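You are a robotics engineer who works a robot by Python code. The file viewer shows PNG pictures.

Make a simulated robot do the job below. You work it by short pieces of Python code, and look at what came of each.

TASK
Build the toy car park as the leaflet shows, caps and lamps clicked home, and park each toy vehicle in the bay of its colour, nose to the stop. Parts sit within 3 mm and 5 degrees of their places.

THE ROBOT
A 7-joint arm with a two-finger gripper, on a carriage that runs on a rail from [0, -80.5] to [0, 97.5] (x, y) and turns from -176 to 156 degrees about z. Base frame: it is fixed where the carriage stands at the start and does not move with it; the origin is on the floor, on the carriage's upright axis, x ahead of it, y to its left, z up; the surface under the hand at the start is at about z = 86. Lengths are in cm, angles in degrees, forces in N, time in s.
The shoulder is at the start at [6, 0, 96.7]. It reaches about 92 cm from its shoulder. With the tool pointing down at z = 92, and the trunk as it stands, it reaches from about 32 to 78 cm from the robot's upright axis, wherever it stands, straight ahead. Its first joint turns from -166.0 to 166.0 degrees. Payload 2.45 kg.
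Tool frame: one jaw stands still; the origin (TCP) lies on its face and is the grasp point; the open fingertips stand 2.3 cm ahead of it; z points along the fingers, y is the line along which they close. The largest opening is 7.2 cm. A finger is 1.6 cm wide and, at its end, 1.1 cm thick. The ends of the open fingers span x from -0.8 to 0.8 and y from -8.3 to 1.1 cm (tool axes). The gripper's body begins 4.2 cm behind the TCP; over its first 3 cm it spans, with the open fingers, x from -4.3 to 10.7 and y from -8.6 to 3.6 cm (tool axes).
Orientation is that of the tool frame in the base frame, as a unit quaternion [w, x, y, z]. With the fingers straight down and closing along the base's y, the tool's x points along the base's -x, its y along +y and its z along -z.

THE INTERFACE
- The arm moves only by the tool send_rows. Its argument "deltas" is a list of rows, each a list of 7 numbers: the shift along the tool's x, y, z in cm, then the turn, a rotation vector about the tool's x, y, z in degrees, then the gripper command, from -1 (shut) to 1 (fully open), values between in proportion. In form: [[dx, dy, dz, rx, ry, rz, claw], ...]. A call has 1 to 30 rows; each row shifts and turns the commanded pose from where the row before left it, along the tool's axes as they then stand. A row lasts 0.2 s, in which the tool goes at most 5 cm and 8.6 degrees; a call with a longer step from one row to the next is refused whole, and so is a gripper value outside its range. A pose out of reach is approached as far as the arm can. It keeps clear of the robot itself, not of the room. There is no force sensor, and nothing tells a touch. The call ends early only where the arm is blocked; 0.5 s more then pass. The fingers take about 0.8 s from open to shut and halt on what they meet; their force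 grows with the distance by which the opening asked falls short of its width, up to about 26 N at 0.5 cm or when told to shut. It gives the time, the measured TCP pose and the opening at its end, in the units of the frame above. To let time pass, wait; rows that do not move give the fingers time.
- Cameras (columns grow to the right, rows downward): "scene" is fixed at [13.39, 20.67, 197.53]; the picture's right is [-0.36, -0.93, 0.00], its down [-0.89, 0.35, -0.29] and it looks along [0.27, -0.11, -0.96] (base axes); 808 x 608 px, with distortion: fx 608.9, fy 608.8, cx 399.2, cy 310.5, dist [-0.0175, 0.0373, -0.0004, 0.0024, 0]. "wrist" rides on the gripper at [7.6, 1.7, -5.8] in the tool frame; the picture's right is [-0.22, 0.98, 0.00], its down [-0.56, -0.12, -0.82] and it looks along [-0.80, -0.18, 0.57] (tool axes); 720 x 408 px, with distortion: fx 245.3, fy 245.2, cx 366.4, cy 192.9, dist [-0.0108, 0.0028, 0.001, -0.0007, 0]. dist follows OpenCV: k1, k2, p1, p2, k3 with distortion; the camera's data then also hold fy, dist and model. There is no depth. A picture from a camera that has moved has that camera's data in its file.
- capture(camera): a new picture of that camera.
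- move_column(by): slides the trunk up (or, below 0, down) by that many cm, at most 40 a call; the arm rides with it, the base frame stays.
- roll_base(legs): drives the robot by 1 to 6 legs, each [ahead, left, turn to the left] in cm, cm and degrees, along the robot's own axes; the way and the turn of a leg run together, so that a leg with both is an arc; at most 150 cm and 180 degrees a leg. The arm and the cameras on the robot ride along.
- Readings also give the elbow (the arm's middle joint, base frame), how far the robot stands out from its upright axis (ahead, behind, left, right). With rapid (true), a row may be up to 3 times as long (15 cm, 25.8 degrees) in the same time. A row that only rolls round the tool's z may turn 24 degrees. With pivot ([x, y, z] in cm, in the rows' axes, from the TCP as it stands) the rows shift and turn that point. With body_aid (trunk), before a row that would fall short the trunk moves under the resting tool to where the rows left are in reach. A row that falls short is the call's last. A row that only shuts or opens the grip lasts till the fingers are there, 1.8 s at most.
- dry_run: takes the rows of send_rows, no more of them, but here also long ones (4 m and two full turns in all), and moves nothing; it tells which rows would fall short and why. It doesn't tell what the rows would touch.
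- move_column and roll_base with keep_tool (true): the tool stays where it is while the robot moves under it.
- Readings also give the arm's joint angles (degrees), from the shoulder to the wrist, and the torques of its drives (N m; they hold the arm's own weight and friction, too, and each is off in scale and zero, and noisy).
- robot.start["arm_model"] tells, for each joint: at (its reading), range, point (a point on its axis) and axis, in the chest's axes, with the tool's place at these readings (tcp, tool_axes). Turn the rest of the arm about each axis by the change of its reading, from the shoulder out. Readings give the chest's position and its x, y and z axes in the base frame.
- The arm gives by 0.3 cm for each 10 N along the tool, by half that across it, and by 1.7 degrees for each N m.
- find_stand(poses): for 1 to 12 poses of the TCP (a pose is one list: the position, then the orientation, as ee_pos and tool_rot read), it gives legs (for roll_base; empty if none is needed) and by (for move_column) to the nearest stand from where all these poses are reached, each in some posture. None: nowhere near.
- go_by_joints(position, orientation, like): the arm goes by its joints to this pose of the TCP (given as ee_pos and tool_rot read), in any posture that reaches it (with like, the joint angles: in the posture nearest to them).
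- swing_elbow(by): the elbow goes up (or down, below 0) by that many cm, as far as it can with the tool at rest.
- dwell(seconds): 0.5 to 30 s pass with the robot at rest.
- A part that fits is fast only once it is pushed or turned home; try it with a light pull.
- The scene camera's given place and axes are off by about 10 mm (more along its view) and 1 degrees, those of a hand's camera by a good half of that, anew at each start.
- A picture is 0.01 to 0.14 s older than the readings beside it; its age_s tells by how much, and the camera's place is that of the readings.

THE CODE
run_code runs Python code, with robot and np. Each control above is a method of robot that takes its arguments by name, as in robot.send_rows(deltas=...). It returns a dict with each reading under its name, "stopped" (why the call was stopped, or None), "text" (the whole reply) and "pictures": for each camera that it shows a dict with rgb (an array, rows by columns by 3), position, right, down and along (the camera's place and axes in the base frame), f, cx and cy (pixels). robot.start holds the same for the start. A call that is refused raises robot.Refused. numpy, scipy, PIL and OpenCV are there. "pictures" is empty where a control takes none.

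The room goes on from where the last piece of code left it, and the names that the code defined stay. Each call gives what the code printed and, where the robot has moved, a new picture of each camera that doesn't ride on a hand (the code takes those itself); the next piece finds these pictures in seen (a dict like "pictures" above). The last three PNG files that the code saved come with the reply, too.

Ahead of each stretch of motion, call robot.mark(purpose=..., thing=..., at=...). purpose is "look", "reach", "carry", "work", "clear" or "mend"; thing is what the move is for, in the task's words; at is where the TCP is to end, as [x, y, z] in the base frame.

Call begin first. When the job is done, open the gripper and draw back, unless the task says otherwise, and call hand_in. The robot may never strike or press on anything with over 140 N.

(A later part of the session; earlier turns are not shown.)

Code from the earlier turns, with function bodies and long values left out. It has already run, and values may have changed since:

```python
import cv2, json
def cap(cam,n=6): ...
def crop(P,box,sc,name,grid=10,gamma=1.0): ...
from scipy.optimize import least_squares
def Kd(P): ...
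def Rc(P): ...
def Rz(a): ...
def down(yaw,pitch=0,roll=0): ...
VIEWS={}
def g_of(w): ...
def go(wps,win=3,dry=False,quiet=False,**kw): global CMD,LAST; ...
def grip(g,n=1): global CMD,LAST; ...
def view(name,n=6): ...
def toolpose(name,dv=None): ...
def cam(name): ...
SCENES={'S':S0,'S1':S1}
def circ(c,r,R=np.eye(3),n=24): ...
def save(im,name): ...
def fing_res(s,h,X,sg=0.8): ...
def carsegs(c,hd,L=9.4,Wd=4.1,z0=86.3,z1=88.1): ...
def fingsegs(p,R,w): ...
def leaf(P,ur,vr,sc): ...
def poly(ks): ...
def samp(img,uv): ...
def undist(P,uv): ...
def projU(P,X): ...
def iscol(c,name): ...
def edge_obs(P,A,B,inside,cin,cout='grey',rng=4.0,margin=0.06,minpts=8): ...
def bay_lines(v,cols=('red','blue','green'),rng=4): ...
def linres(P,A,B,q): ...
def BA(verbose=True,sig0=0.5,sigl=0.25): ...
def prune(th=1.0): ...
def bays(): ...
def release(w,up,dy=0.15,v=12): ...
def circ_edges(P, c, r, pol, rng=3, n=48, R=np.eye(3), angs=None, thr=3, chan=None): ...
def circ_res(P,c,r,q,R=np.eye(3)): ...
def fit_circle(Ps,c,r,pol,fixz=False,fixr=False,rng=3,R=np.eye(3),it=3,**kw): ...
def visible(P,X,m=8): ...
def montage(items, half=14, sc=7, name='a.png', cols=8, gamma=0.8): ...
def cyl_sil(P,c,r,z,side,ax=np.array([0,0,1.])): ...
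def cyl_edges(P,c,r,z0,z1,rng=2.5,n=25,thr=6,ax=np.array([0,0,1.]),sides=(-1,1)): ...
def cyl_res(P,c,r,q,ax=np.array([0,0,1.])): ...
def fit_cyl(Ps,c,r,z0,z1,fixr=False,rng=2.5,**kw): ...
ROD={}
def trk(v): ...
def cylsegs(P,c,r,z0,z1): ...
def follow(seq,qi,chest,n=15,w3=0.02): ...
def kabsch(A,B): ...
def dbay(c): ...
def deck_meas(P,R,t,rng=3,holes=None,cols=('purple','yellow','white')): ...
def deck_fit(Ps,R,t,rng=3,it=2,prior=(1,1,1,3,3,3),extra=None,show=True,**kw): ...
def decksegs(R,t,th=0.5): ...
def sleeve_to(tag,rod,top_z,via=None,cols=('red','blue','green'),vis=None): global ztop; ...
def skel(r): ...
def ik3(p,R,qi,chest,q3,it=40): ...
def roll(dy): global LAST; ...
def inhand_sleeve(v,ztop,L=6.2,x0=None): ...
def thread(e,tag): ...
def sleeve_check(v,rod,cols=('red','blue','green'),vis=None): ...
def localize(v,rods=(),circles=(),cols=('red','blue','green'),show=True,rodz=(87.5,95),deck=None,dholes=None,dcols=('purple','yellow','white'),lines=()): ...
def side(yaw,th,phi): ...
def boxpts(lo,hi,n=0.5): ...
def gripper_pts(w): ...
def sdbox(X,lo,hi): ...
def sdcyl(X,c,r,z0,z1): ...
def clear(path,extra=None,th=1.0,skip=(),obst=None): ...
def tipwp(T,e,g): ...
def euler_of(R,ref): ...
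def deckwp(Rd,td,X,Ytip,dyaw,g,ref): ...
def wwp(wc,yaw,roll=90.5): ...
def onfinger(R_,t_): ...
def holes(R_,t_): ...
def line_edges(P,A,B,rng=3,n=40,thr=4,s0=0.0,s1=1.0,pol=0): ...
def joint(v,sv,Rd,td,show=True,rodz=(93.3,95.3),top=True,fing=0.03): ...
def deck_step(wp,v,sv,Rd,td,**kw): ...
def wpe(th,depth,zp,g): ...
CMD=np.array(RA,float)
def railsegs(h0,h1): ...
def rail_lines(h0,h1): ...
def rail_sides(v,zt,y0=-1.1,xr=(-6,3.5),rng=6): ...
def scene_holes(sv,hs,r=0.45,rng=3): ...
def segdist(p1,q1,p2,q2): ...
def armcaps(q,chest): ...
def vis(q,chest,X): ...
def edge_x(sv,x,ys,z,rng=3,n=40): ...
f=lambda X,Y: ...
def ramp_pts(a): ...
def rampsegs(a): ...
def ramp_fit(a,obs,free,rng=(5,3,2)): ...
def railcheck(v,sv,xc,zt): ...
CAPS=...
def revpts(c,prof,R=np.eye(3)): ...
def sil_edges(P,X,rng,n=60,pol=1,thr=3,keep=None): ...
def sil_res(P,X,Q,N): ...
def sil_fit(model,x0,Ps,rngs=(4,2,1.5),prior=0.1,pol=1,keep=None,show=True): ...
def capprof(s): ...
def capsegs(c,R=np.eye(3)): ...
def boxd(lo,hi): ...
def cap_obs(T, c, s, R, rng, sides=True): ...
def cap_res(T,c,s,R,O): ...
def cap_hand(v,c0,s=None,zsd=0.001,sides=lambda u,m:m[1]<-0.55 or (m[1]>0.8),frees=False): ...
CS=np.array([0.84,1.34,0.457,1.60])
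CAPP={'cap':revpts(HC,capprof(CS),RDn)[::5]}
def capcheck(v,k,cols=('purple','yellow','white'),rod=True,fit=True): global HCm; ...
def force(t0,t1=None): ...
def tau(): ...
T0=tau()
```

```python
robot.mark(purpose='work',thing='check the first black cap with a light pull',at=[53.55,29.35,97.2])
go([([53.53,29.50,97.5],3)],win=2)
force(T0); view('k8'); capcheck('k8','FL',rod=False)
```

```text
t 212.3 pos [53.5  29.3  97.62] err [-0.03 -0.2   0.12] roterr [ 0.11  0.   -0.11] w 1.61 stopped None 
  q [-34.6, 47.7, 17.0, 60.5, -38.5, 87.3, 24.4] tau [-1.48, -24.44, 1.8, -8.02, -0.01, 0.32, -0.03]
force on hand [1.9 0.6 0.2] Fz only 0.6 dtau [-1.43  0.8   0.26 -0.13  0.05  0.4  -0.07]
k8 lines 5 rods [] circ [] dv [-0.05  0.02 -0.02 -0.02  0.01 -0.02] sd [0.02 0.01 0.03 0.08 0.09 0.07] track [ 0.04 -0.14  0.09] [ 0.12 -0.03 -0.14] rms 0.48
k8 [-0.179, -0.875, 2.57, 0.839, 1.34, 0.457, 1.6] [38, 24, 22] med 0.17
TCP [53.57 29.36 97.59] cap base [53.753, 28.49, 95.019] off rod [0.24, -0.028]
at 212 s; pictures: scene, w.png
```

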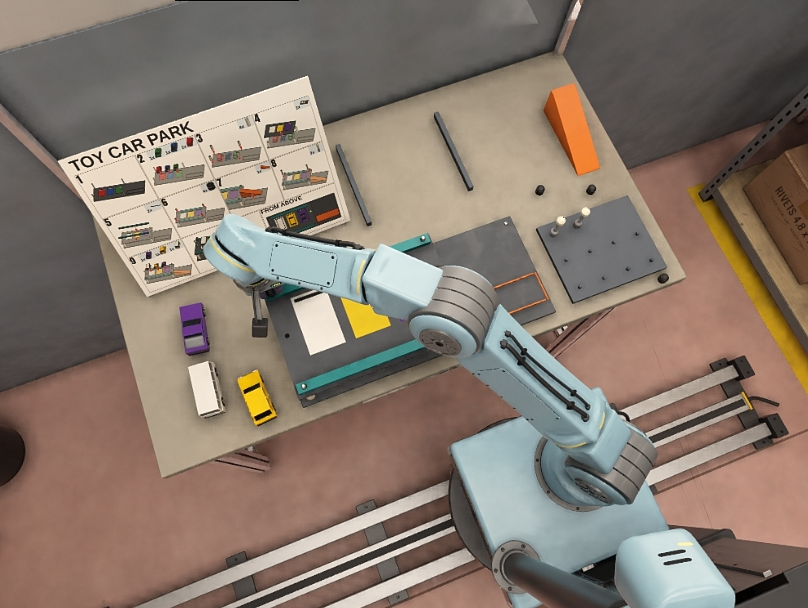

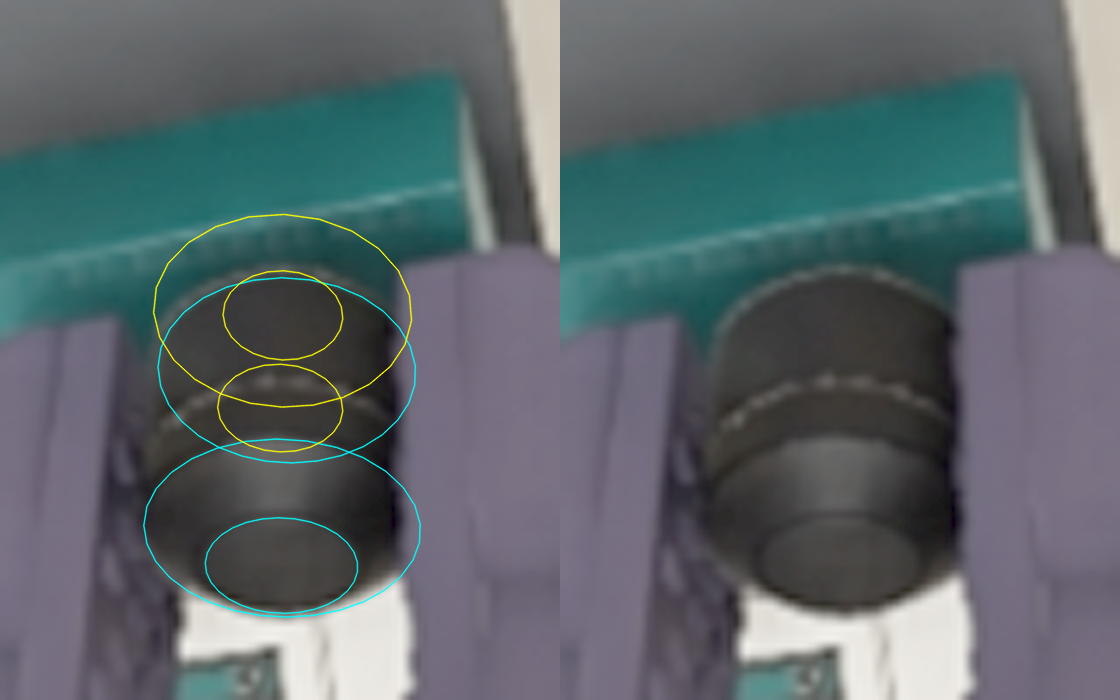

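```python
SCENES['sC2']=cap('scene',10)
for sv in ('sC0','sC2'):
    print(sv); edge_x(sv,52.65,[(16,22),(22,27)] if sv=='sC0' else [(23,27)],94.72,rng=1.2)
def w_edge(v,A,B,rng=3,pol=0,n=40):
    P=cam(v); q=line_edges(P,np.array(A,float),np.array(B,float),rng=rng,n=n,pol=pol)
    K,_=Kd(P); r_=np.c_[(q-[K[0,2],K[1,2]])/[K[0,0],K[1,1]],np.ones(len(q))]@Rc(P).T
    X=P['position']+r_*((A[2]-P['position'][2])/r_[:,2])[:,None]; return np.median(X,0).round(3),len(X)
for v in ('k3','k4','k5','k6','k7','k8'):
    print(v,toolpose(v)[0],'near bottom',w_edge(v,(52.7,26,93.52),(52.7,29.4,93.52))[0][0],'far top',w_edge(v,(54.5,22,94.72),(54.5,25.5,94.72))[0][0],'near top',w_edge(v,(52.7,20,94.72),(52.7,26,94.72))[0][0],'bay end',w_edge(v,(51.96,20,93.52),(51.96,25.5,93.52),rng=2)[0][0])
ims=[crop(VIEWS[v],(325,110,385,160),8,None,grid=0,gamma=0.5) for v in ('k3','k4','k5','k6','k7','k8')]
save(np.vstack([np.hstack(ims[:3]),np.hstack(ims[3:])]),'w.png')
save(crop(SCENES['sC2'],(250,270,300,315),16,None,grid=0,gamma=0.7),'c.png')
```

```text
sC0
   seg (16, 22) 40 x med 52.701 sd 0.019
   seg (22, 27) 40 x med 52.692 sd 0.019
  x at14 52.709 yaw 0.09
sC2
   seg (23, 27) 40 x med 52.684 sd 0.023
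  x at14 52.745 yaw 0.32
k3 [53.32 29.43 99.02] near bottom 52.762 far top 54.486 near top 52.738 bay end 51.94
k4 [53.51 29.4  97.93] near bottom 52.762 far top 54.478 near top 52.738 bay end 51.939
k5 [53.58 29.35 97.3 ] near bottom 52.776 far top 54.488 near top 52.741 bay end 51.944
k6 [53.62 29.34 97.19] near bottom 52.758 far top 54.477 near top 52.734 bay end 51.936
k7 [53.62 29.33 97.12] near bottom 52.755 far top 54.468 near top 52.727 bay end 51.936
k8 [53.57 29.36 97.59] near bottom 52.768 far top 54.485 near top 52.739 bay end 51.942
at 212 s; pictures: w.png, c.png
```

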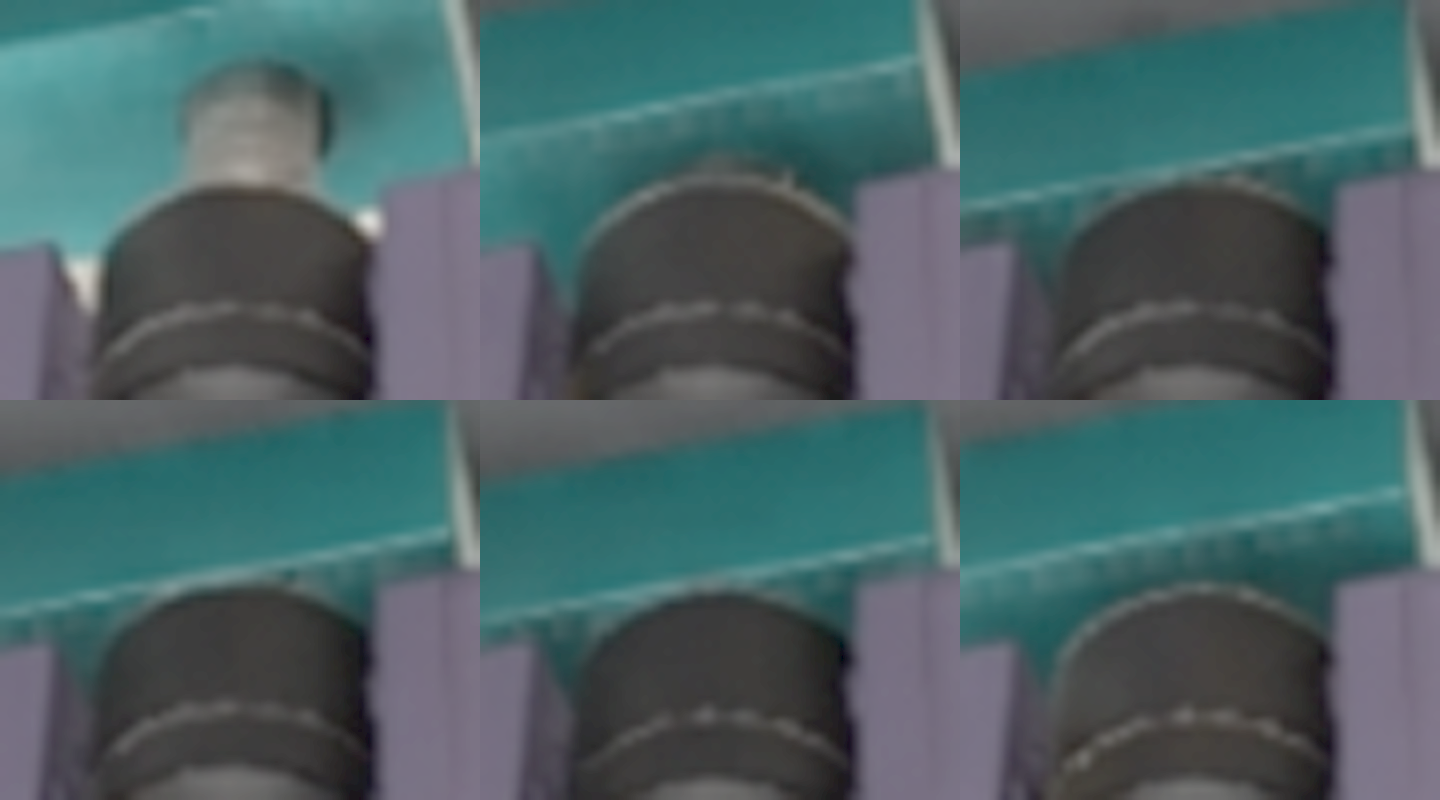

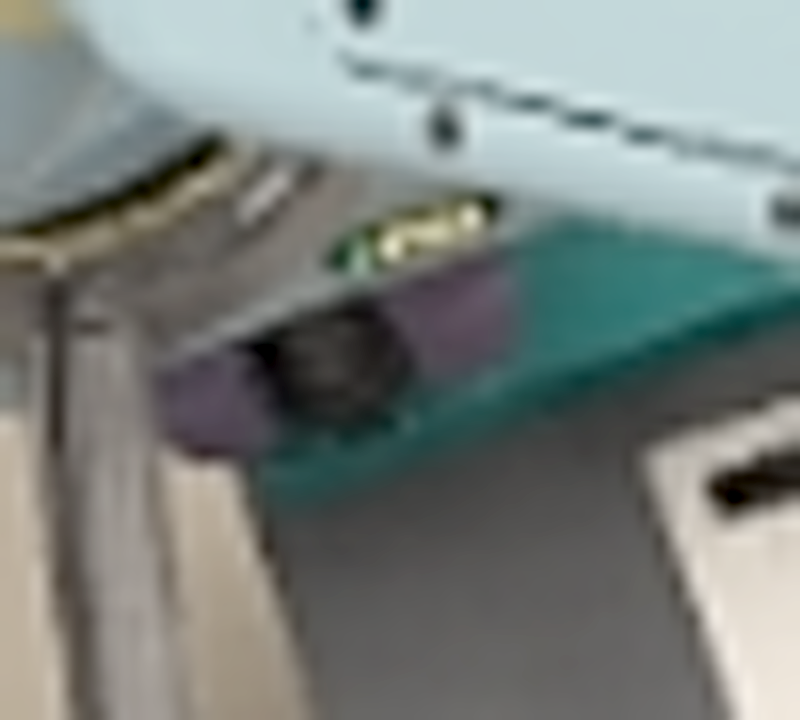

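```python
robot.mark(purpose='work',thing='lift the first black cap clear and press it home again',at=[53.55,29.35,97.1])
go([([53.55,29.50,98.5],3),([53.56,29.50,98.5],3,10,0.2),([53.60,29.50,96.05],3)],win=2)
force(T0); view('k9'); capcheck('k9','FL',rod=False)
ims=[crop(VIEWS[v],(325,110,385,160),8,None,grid=0,gamma=0.5) for v in ('k6','k7','k9')]
save(np.hstack(ims),'c.png')
```

```text
t 214.1 pos [53.68 29.3  97.13] err [ 0.08 -0.2   1.08] roterr [ 0.23 -0.34 -0.11] w 1.61 stopped None 
  q [-33.8, 48.1, 18.6, 60.9, -39.7, 86.5, 25.6] tau [-0.92, -12.04, -0.51, -1.22, -0.16, 0.32, -0.01]
force on hand [ 1.5  1.9 20.4] Fz only 21.1 dtau [-0.87 13.2  -2.05  6.67 -0.1   0.4  -0.05]
k9 lines 5 rods [] circ [] dv [ 0.01  0.08 -0.02 -0.01 -0.   -0.01] sd [0.02 0.01 0.03 0.08 0.09 0.07] track [-0.   -0.16  1.1 ] [ 0.21 -0.4  -0.14] rms 0.5
k9 [-0.172, -0.874, 2.57, 0.84, 1.34, 0.457, 1.6] [37, 24, 22] med 0.27
TCP [53.6  29.34 97.15] cap base [53.784, 28.478, 94.581] off rod [0.271, -0.04]
at 214 s; pictures: scene, w.png, c.png
```

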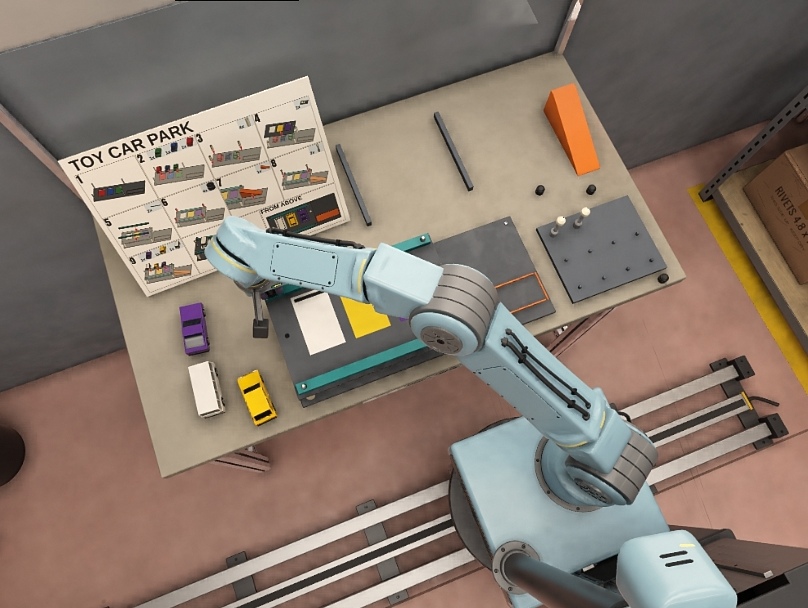

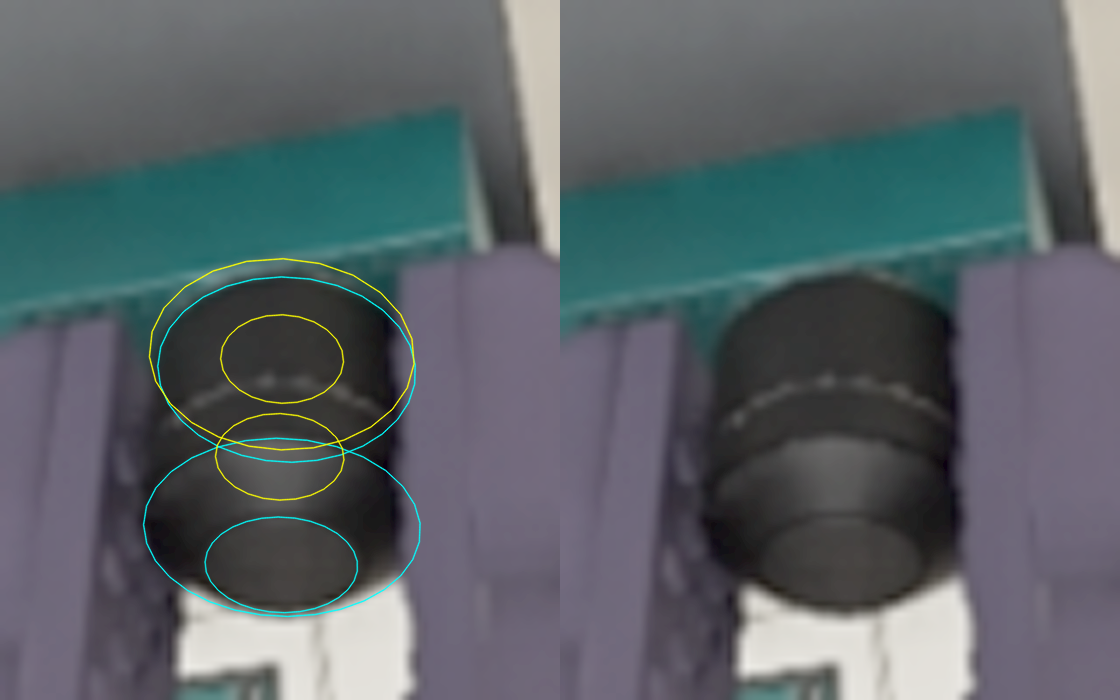

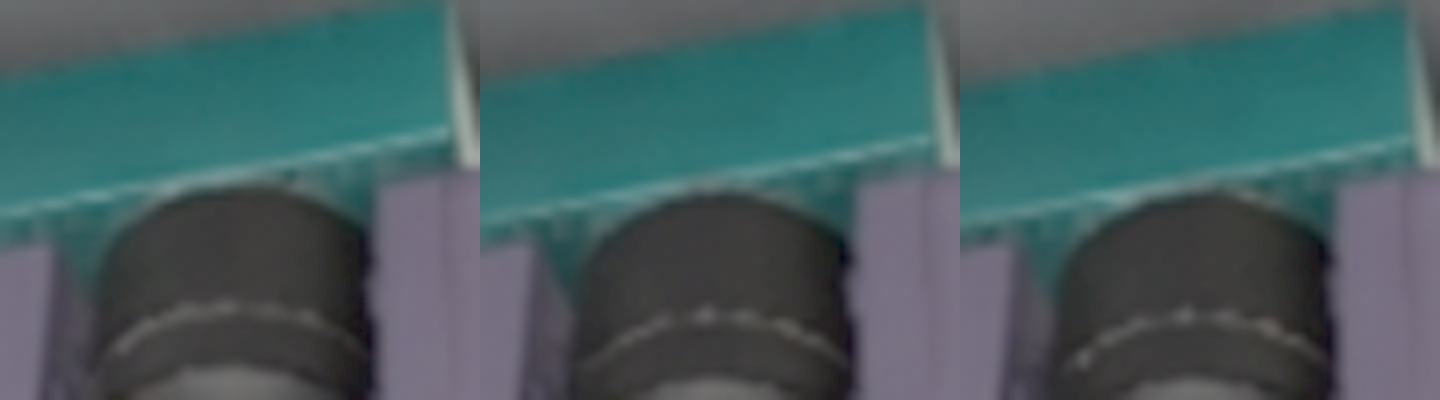

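```python
robot.mark(purpose='work',thing='check the first black cap with a light pull',at=[53.58,29.35,97.2])
go([([53.58,29.50,97.0],3),([None,None,97.28],1)],win=2)
force(T0); view('k10'); capcheck('k10','FL',rod=False)
ims=[crop(VIEWS[v],(325,110,385,160),8,None,grid=0,gamma=0.5) for v in ('k9','k10','k8')]
save(np.hstack(ims),'c.png')
```

```text
t 215.1 pos [53.69 29.31 97.13] err [ 0.11 -0.19 -0.15] roterr [ 0.11 -0.23 -0.23] w 1.61 stopped None 
  q [-33.9, 48.0, 18.5, 60.8, -39.6, 86.9, 25.4] tau [-1.89, -27.82, 2.27, -8.67, 0.26, 0.42, -0.05]
force on hand [ 3.1  0.4 -4.2] Fz only -3.6 dtau [-1.84 -2.58  0.73 -0.78  0.32  0.5  -0.09]
k10 lines 5 rods [] circ [] dv [-0.07  0.02 -0.02 -0.03  0.03  0.01] sd [0.02 0.01 0.03 0.08 0.09 0.07] track [ 0.04 -0.16 -0.13] [ 0.09 -0.16 -0.2 ] rms 0.54
k10 [-0.169, -0.872, 2.57, 0.84, 1.34, 0.457, 1.6] [38, 24, 22] med 0.294
TCP [53.62 29.34 97.15] cap base [53.789, 28.475, 94.576] off rod [0.276, -0.043]
at 215 s; pictures: scene, w.png, c.png
```

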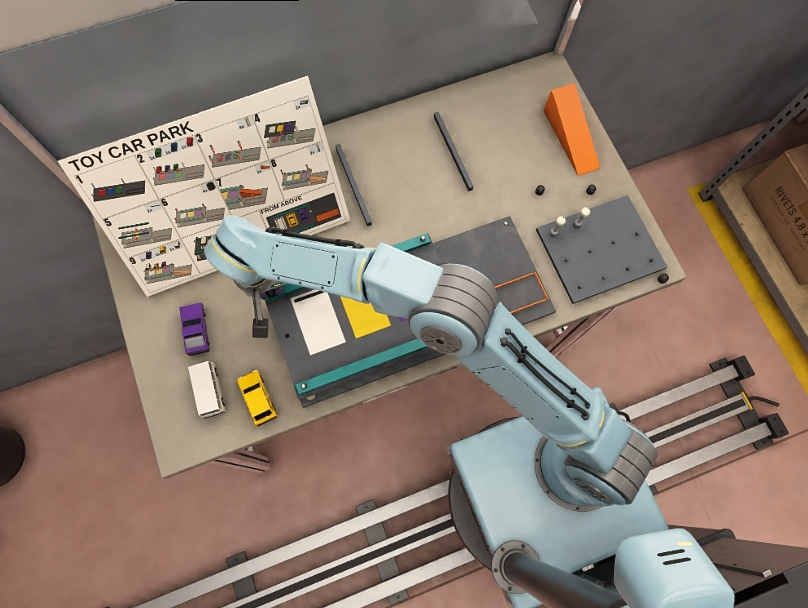

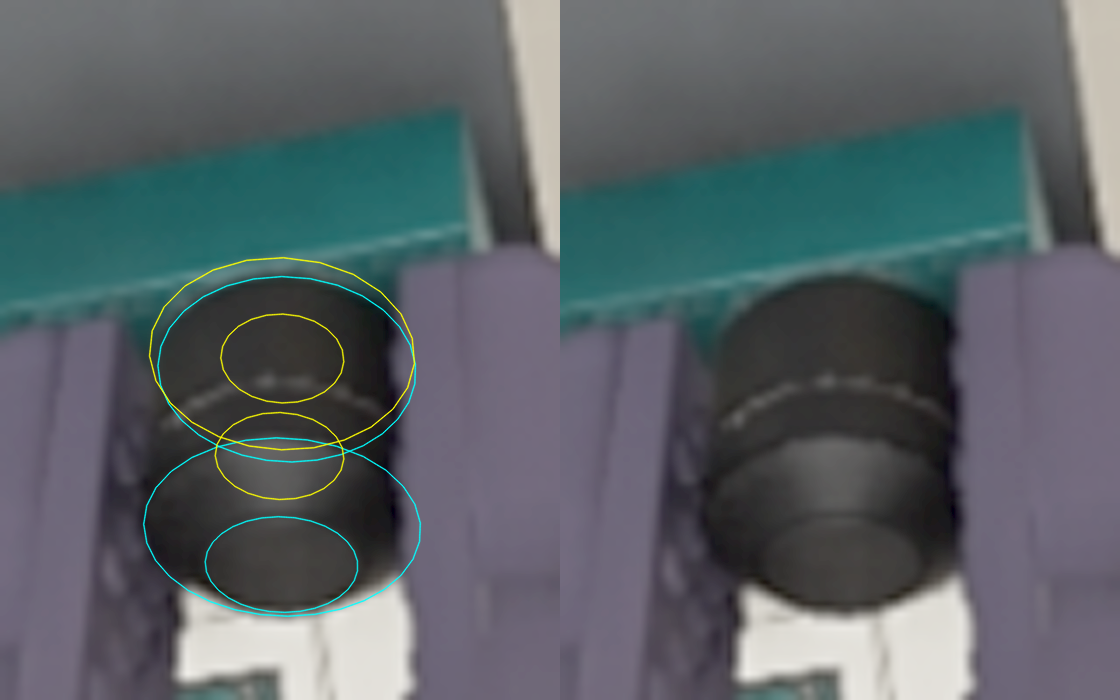

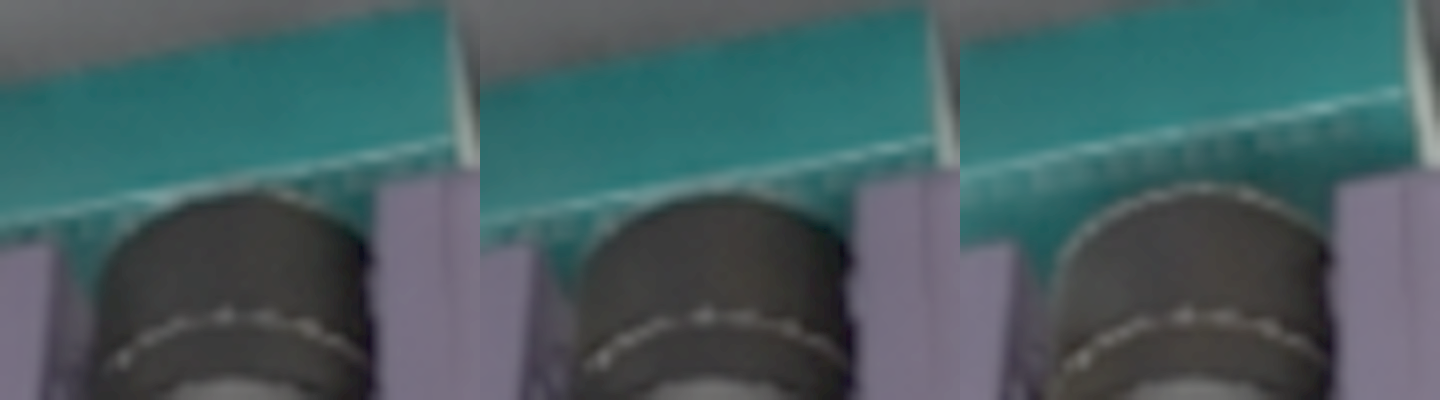

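```python
def cap_tcp(c,yaw,gap=0.25,z=2.52): return np.array(c)+Rz(yaw)@np.array([0,0.845+gap,z])
robot.mark(purpose='clear',thing='first black cap',at=[53.58,29.65,100])
go([([None,None,97.2,None,None,None,g_of(3.0)],5,40,0.2),([None,29.68],5,40,0.5),([None,None,100.2],10)],win=2)
view('k11'); capcheck('k11','FL',rod=False,fit=False)
t=cap_tcp(CAPS['M'],-25)+[0.03,0.13,0.05]
robot.mark(purpose='reach',thing='second black cap',at=list(t))
wps=[([54.5,22,101,-3],23),([58.5,-18,97.5,-22],23),([t[0],t[1],92,-25],18),([t[0],t[1],t[2]],7)]
rows,out=go(wps,dry=True); clear(out,th=1.5)
go(wps)
SCENES['sC3']=cap('scene',8); view('m0')
save(cv2.resize(VIEWS['m0']['rgb'],None,fx=2,fy=2,interpolation=cv2.INTER_CUBIC),'c.png')
p,R=toolpose('m0'); print(p); cap_hand('m0',[0,-1.1,2.52],sides=lambda u,m:m[0]<0.7);cap_hand('m0',[0,-1.1,2.52],sides=lambda u,m:m[0]<0.7,zsd=1)
```

```text
t 216.9 pos [ 53.55  29.58 100.25] err [-0.03 -0.1   0.05] roterr [ 0.11 -0.23 -0.23] w 3.0 stopped None 
  q [-34.8, 47.3, 17.8, 56.5, -41.0, 93.0, 22.1] tau [-0.93, -24.63, 0.97, -8.24, -0.21, 0.08, -0.02]
k11 lines 8 rods [] circ [] dv [ 0.02 -0.03  0.01 -0.01  0.01  0.05] sd [0.02 0.01 0.03 0.07 0.09 0.05] track [ 0.01 -0.1   0.07] [ 0.13 -0.18 -0.14] rms 0.67
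TCP [ 53.59  29.58 100.27] cap base [53.673, 28.73, 97.703] off rod [0.16, 0.212]
19 rows every row is in reach
{('ffinger', 'table'): (np.float64(0.27), 18), ('mfinger', 'table'): (np.float64(0.27), 18)}
t 221.2 pos [ 59.02 -27.5   88.51] err [ 0.04 -0.06  0.02] roterr [ 0.14  0.09 -0.07] w 3.0 stopped None 
  q [20.8, 39.2, 9.7, 94.3, -22.8, 55.3, 2.5] tau [-0.99, -21.5, 0.48, -6.48, -0.13, -0.13, 0.06]
[ 58.98 -27.6   88.51]
m0 [0.151, -1.152, 2.52, 0.822, 1.34, 0.457, 1.6] [59, 24, 24] med 0.12
m0 [0.031, -1.189, 2.633, 0.839, 1.34, 0.457, 1.6] [58, 24, 23] med 0.128
at 221 s; pictures: scene, w.png, c.png
```

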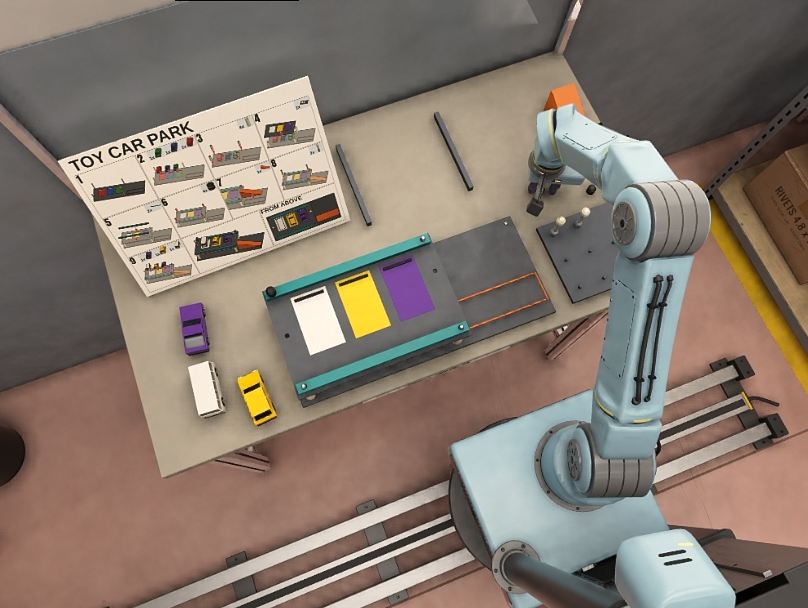

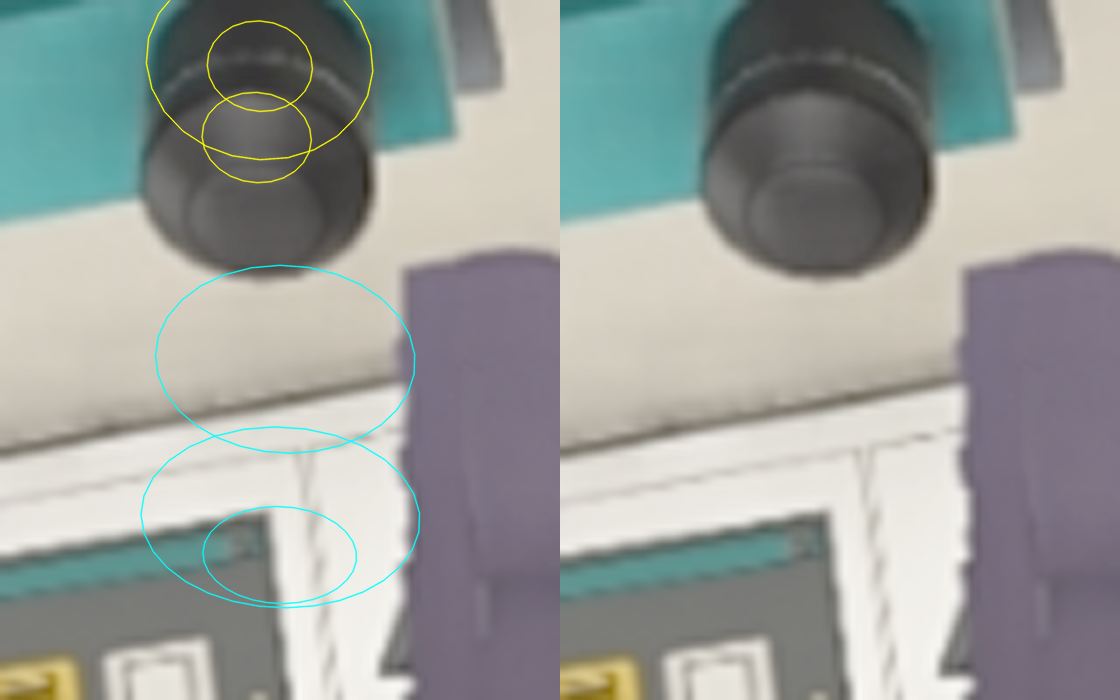

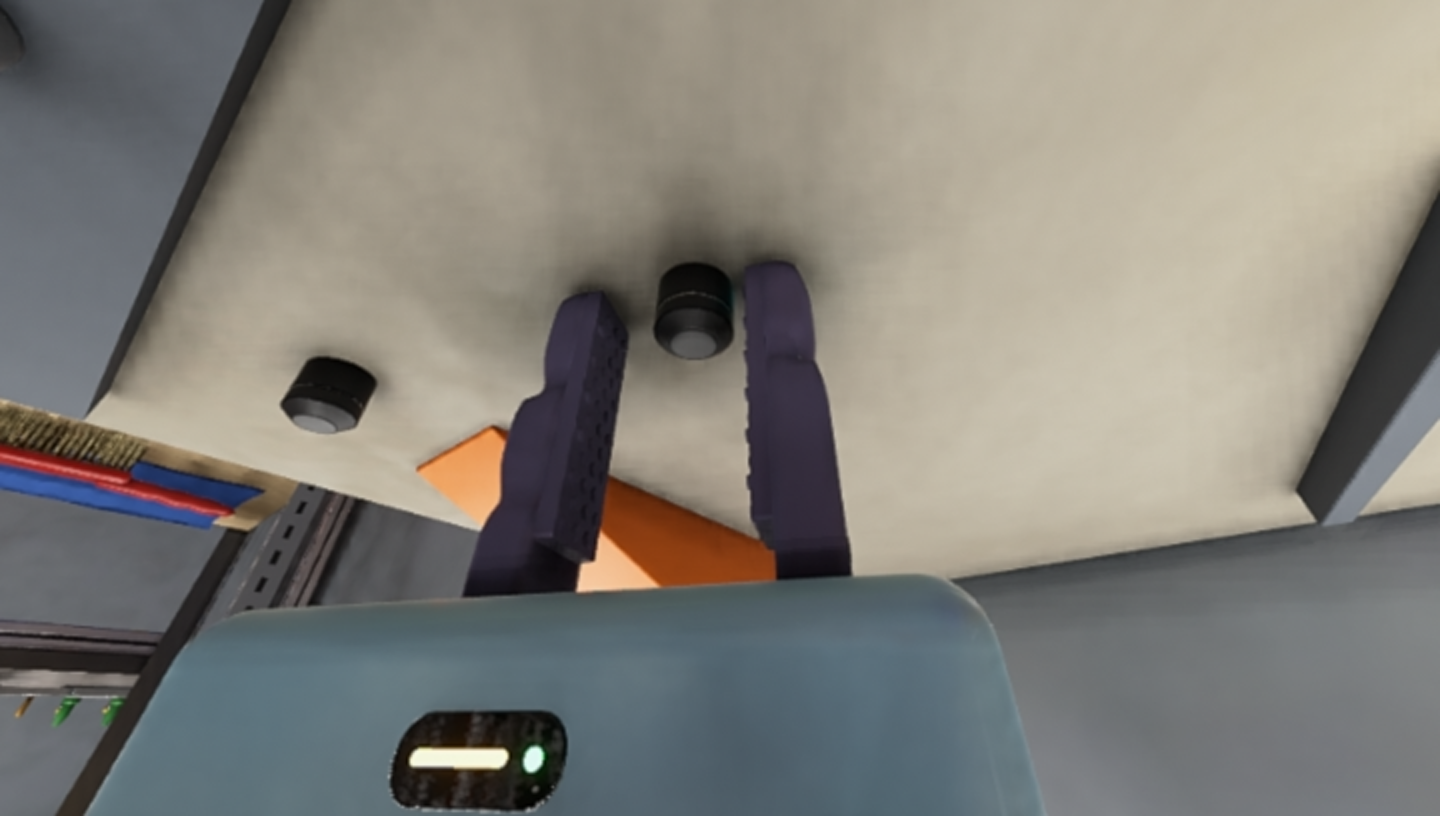

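```python
def cap_world(P,c0,rng=(3,2,1.5),fixz=False):
    x=np.array(c0,float); x0=x.copy()
    for r_ in rng:
        O=cap_obs(P,x,CS,np.eye(3),r_)
        x=least_squares(lambda x:np.r_[cap_res(P,x,CS,np.eye(3),O),(x[2]-x0[2])*(300 if fixz else 0.1)],x,loss='cauchy',f_scale=0.3,x_scale=0.1).x
    return x.round(3)
for z in (94.72,94.85):
    print(z,'wrist',cap_world(cam('k11'),[53.57,28.5,z],fixz=True),'scene',sil_fit(lambda x:revpts(np.r_[x,z],capprof(CS)),[53.5,28.5],[cam('sC3')],rngs=(2,1.5,1.5),show=False).round(3))
grip(-1); view('m1'); zz=CMD[2]-85.92
HC=cap_hand('m1',[0.05,-0.86,zz])[:3]; cap_hand('m1',[0.05,-0.86,zz],zsd=1)
robot.mark(purpose='carry',thing='second black cap onto the far right rod',at=[53.6,0.37,97.3])
t=np.r_[ROD['FR'],95.65+0.7]-down(0)@HC+[0.0,0.15,0]
wps=[([None,None,92.5],12),([56,-13,99.8,-10],20),([t[0]+.2,t[1]-1.0,100.2,0],20),([*t,0],8)]
rows,out=go(wps,dry=True); clear(out[3:],CAPP,th=1.5)
go(wps); T0=tau()
view('m2'); capcheck('m2','FR',rod=True); capcheck('m2','FR',rod=False)
```

```text
94.72 wrist [53.61 28.51 94.72] scene [53.55 28.51]
94.85 wrist [53.53 28.54 94.85] scene [53.5 28.5]
t 221.9 pos [ 59.02 -27.49  88.51] err [ 0.04 -0.05  0.02] roterr [ 0.14  0.09 -0.07] w 1.56 stopped None 
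  q [20.8, 39.2, 9.7, 94.3, -22.8, 55.3, 2.5] tau [-0.67, -21.45, 0.68, -6.69, -0.16, -0.07, 0.03]
m1 [0.074, -0.818, 2.57, 0.83, 1.34, 0.457, 1.6] [38, 24, 22] med 0.111
m1 [0.007, -0.837, 2.634, 0.839, 1.34, 0.457, 1.6] [38, 24, 21] med 0.147
12 rows every row is in reach
{('ffinger', 'rods'): (np.float64(1.08), 8), ('mfinger', 'rods'): (np.float64(0.92), 8), ('cap', 'rods'): (np.float64(0.7), 8)}
t 224.8 pos [53.68  0.29 98.93] err [ 0.02 -0.19  0.01] roterr [ 0.11 -0.23 -0.23] w 1.56 stopped None 
  q [-1.6, 26.2, 20.9, 98.9, -28.8, 66.5, 8.2] tau [-0.27, -17.34, 0.97, -7.37, -0.06, -0.1, 0.05]
m2 lines 3 rods [24] circ [] dv [ 0.01  0.03  0.09  0.02 -0.   -0.01] sd [0.03 0.01 0.06 0.09 0.1  0.07] track [ 0.   -0.17  0.08] [ 0.27 -0.23 -0.22] rms 0.9
m2 [0.081, -0.813, 2.57, 0.818, 1.34, 0.457, 1.6] [38, 23, 22] med 0.13
TCP [53.67  0.31 99.  ] cap base [53.591, -0.494, 96.426] off rod [0.005, -0.002]
m2 lines 3 rods [] circ [] dv [ 0.05  0.05  0.03  0.   -0.01  0.01] sd [0.03 0.01 0.06 0.09 0.1  0.07] track [ 0.04 -0.16  0.01] [ 0.25 -0.23 -0.19] rms 0.37
m2 [0.081, -0.813, 2.57, 0.818, 1.34, 0.457, 1.6] [38, 23, 22] med 0.13
TCP [53.71  0.32 98.93] cap base [53.632, -0.481, 96.36] off rod [0.045, 0.011]
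at 225 s; pictures: scene, w.png
```

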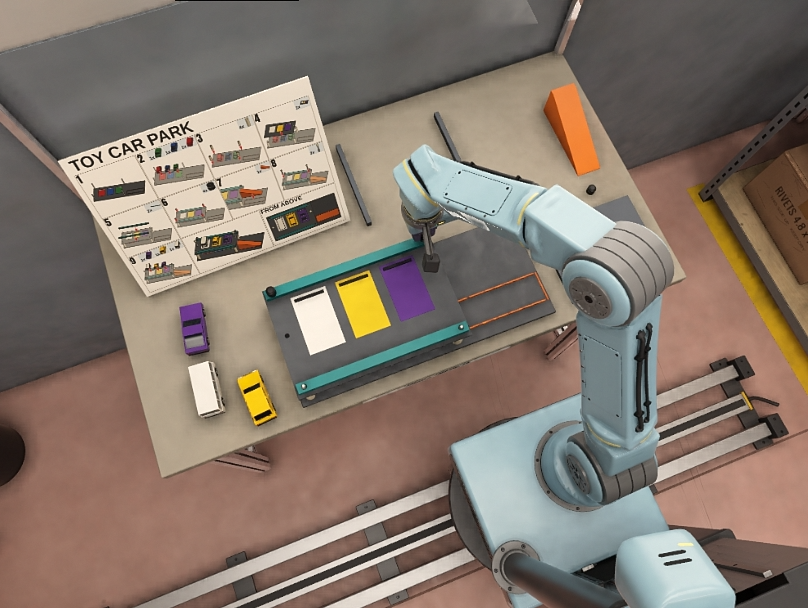

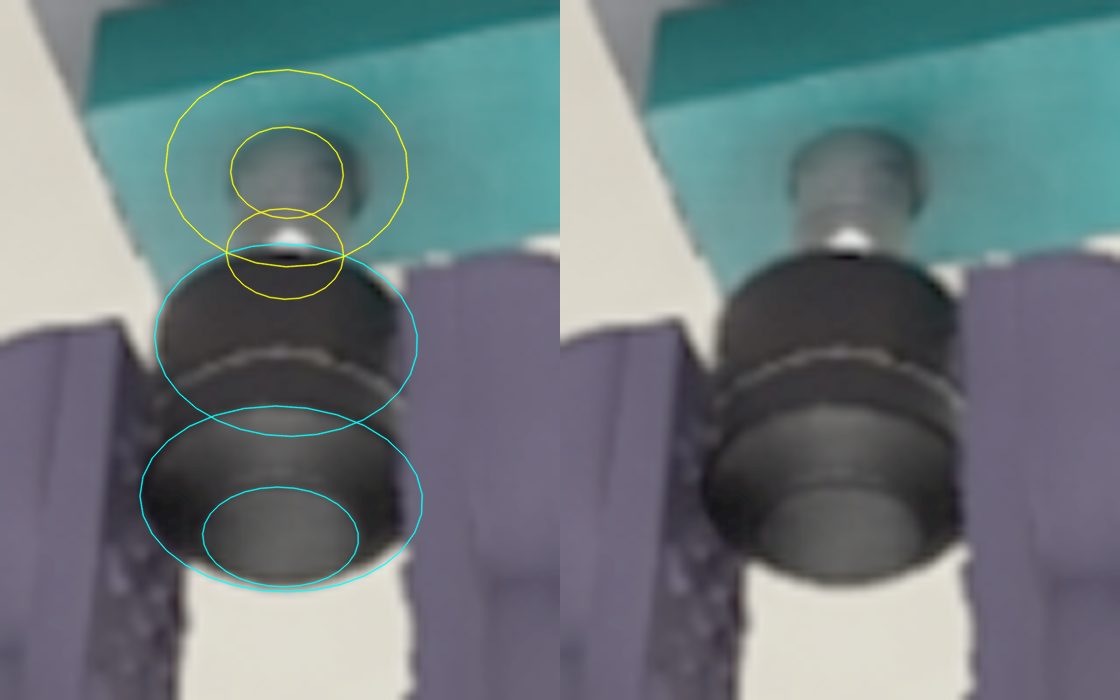

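```python
go([([None,None,97.75],2.5)],win=2); F=force(T0)
view('m3'); capcheck('m3','FR',rod=False)
if F[2]<5:
    robot.mark(purpose='work',thing='press the second black cap home',at=[53.66,0.33,97.33])
    go([([None,None,96.35],2.5)],win=2); force(T0)
    view('m4'); capcheck('m4','FR',rod=False)
```

```text
t 226.0 pos [53.62  0.23 97.66] err [-0.04 -0.25 -0.09] roterr [ 0.11 -0.11 -0.23] w 1.56 stopped None 
  q [-1.8, 27.0, 20.6, 99.9, -28.5, 64.3, 9.4] tau [-0.68, -17.49, 1.4, -7.57, -0.13, 0.09, 0.06]
force on hand [ 0.9  0.1 -1. ] Fz only -0.6 dtau [-0.41 -0.15  0.43 -0.2  -0.07  0.19  0.01]
m3 lines 3 rods [] circ [] dv [ 0.04  0.08  0.03  0.   -0.01  0.01] sd [0.04 0.01 0.06 0.09 0.1  0.07] track [ 0.01 -0.13  0.  ] [ 0.19 -0.17 -0.23] rms 0.45
m3 [0.071, -0.808, 2.57, 0.813, 1.333, 0.457, 1.6] [37, 24, 22] med 0.164
TCP [53.67  0.34 97.75] cap base [53.6, -0.458, 95.178] off rod [0.013, 0.034]
t 227.1 pos [53.74  0.44 97.12] err [ 0.08 -0.04  0.77] roterr [ 0.   -0.57 -0.23] w 1.56 stopped None 
  q [-2.2, 27.3, 20.3, 100.4, -28.7, 63.0, 10.2] tau [-2.12, -8.93, 0.75, -1.05, 0.25, 0.16, 0.09]
force on hand [ 2.1 -1.7 18.8] Fz only 19.4 dtau [-1.85  8.41 -0.22  6.32  0.31  0.26  0.04]
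m4 lines 2 rods [] circ [] dv [ 0.04  0.    0.03 -0.03 -0.    0.05] sd [0.04 0.06 0.06 0.09 0.1  0.08] track [ 0.09 -0.1   0.78] [-0.02 -0.6  -0.13] rms 0.39
m4 [-0.082, -0.863, 2.57, 0.839, 1.34, 0.457, 1.6] [37, 23, 22] med 0.303
TCP [53.75  0.38 97.13] cap base [53.858, -0.488, 94.563] off rod [0.271, 0.004]
at 227 s; pictures: scene, w.png
```

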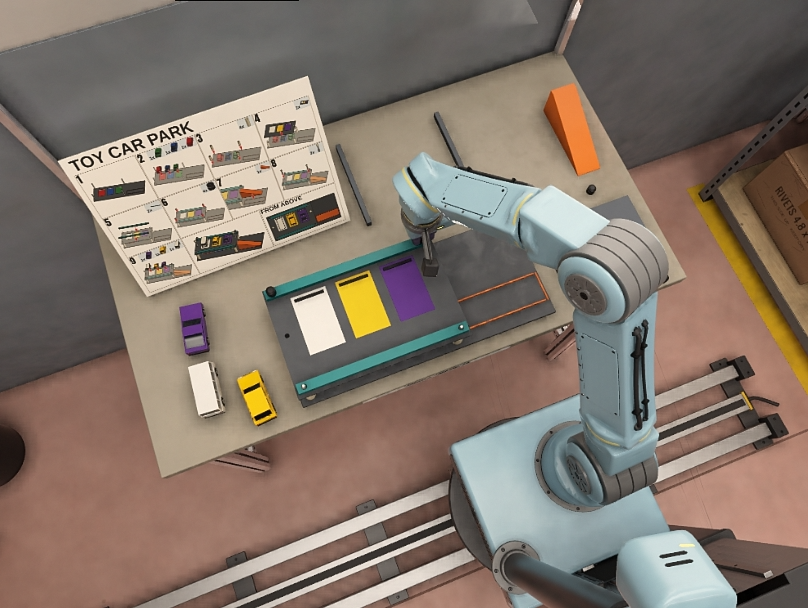

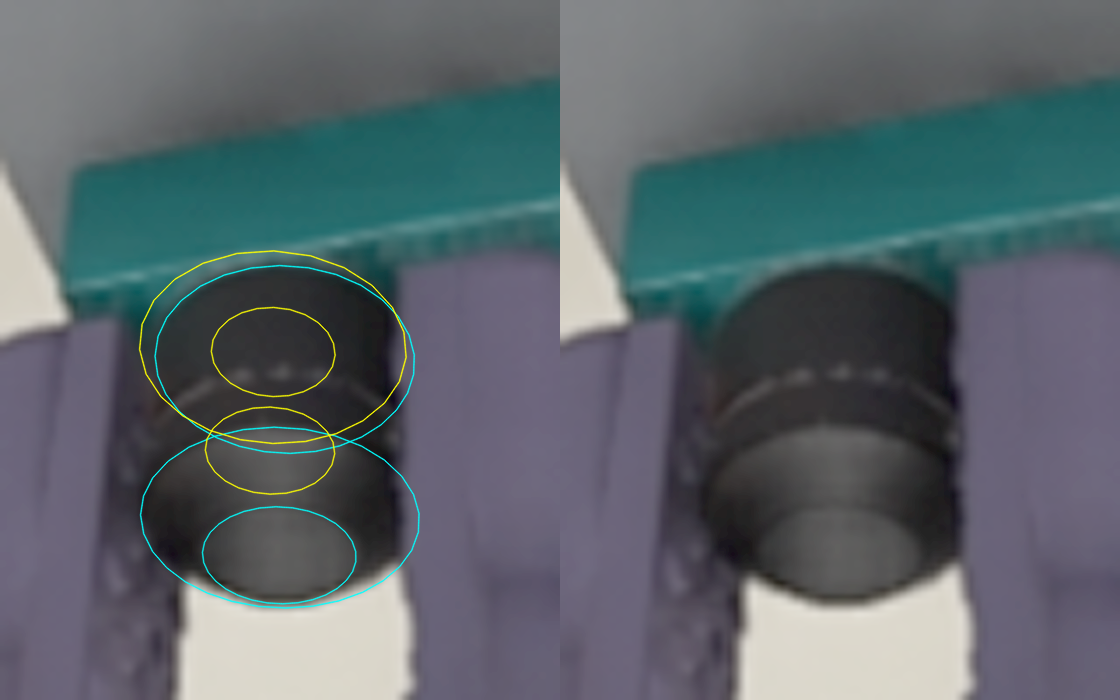

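```python
robot.mark(purpose='work',thing='check the second black cap with a light pull',at=[53.7,0.35,97.2])
go([([53.70,None,97.0],3),([None,None,97.28],1)],win=2)
force(T0); view('m5'); capcheck('m5','FR',rod=False)
ims=[crop(VIEWS[v],(325,110,385,160),8,None,grid=0,gamma=0.5) for v in ('m4','m5')]
save(np.hstack(ims),'c.png')
```

```text
t 228.0 pos [53.76  0.43 97.09] err [ 0.06 -0.05 -0.19] roterr [-0.11  0.   -0.11] w 1.56 stopped None 
  q [-2.2, 27.4, 20.3, 100.1, -28.6, 63.9, 9.7] tau [-1.24, -19.08, 2.44, -8.61, 0.19, -0.17, -0.05]
force on hand [-0.1 -2.3 -3.7] Fz only -4.4 dtau [-0.97 -1.74  1.47 -1.24  0.25 -0.07 -0.1 ]
m5 lines 2 rods [] circ [] dv [-0.01 -0.   -0.01 -0.01  0.    0.01] sd [0.03 0.06 0.05 0.09 0.1  0.07] track [ 0.05 -0.14 -0.15] [-0.08  0.01 -0.13] rms 0.14
m5 [-0.129, -0.865, 2.57, 0.84, 1.34, 0.457, 1.6] [37, 23, 22] med 0.299
TCP [53.75  0.34 97.13] cap base [53.876, -0.531, 94.558] off rod [0.289, -0.039]
at 228 s; pictures: scene, w.png, c.png
```

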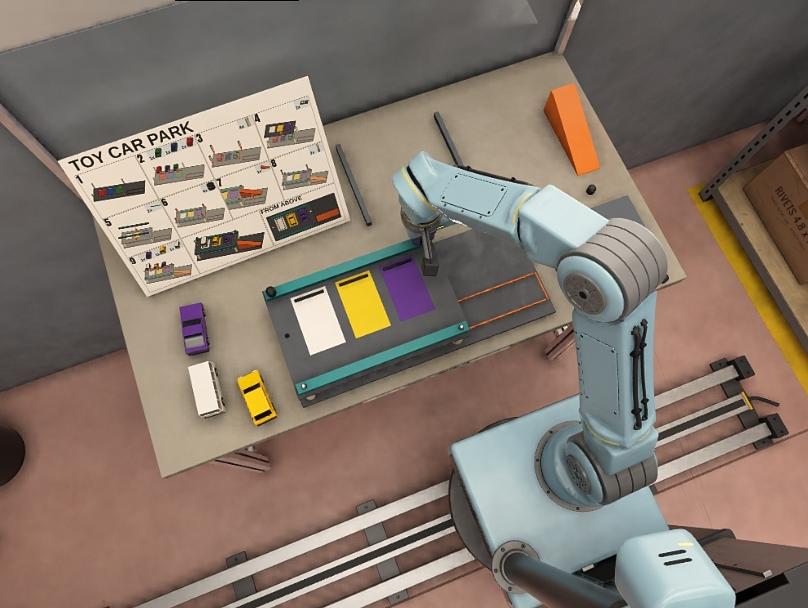

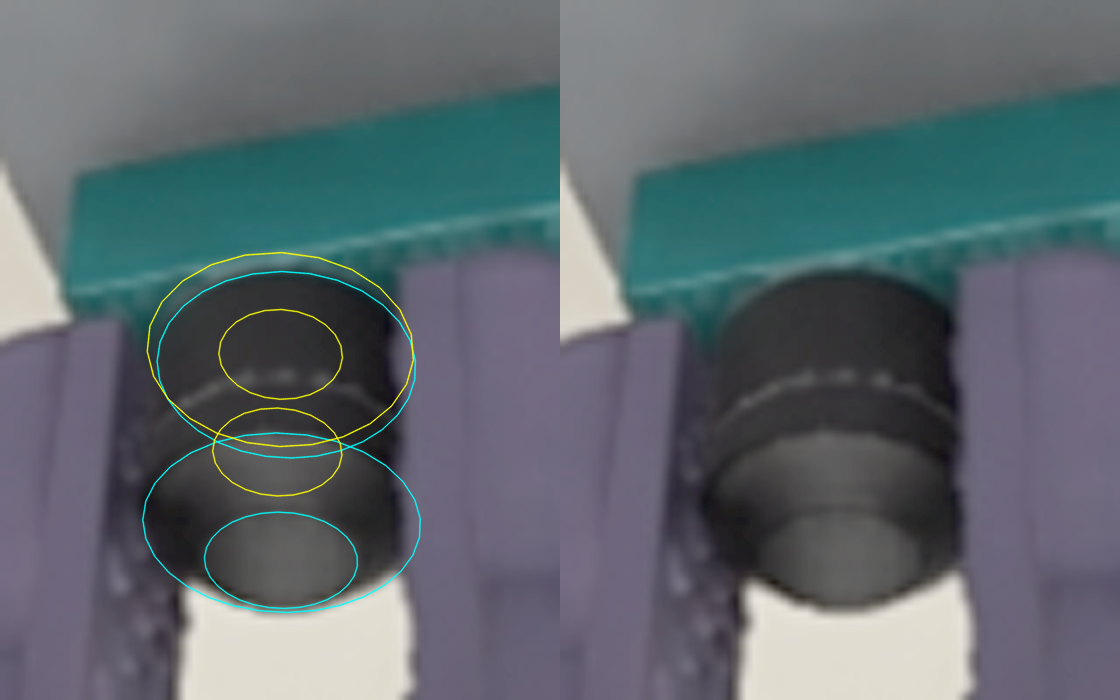

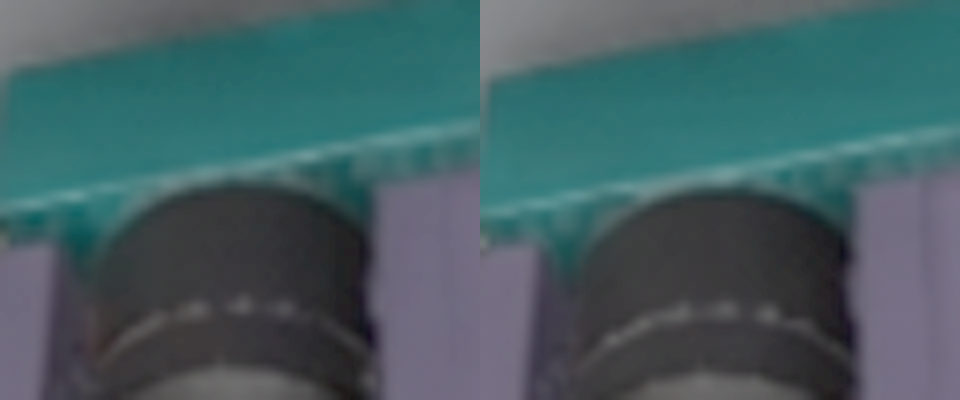

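```python
go([([None,0.46,97.39],0.5)],win=2)
force(T0); view('m6'); capcheck('m6','FR',rod=False)
ims=[crop(VIEWS[v],(325,110,385,160),8,None,grid=0,gamma=0.5) for v in ('m4','m5','m6')]
save(np.hstack(ims),'c.png')
```

```text
t 229.2 pos [53.64  0.36 97.5 ] err [-0.06 -0.1   0.11] roterr [0.23 0.   0.  ] w 1.56 stopped None 
  q [-2.0, 27.2, 20.5, 99.9, -28.5, 64.1, 9.3] tau [-1.21, -17.39, 0.91, -7.09, -0.18, -0.18, 0.07]
force on hand [-0.4 -0.2  0.6] Fz only 0.4 dtau [-0.94 -0.05 -0.06  0.28 -0.12 -0.08  0.02]
m6 lines 2 rods [] circ [] dv [ 0.06  0.    0.03  0.   -0.01 -0.01] sd [0.04 0.06 0.06 0.09 0.1  0.07] track [ 0.03 -0.11  0.15] [ 0.24 -0.06 -0.06] rms 0.37
m6 [-0.131, -0.86, 2.57, 0.84, 1.34, 0.457, 1.6] [37, 23, 22] med 0.17
TCP [53.73  0.35 97.54] cap base [53.868, -0.504, 94.967] off rod [0.281, -0.012]
at 229 s; pictures: scene, w.png, c.png
```

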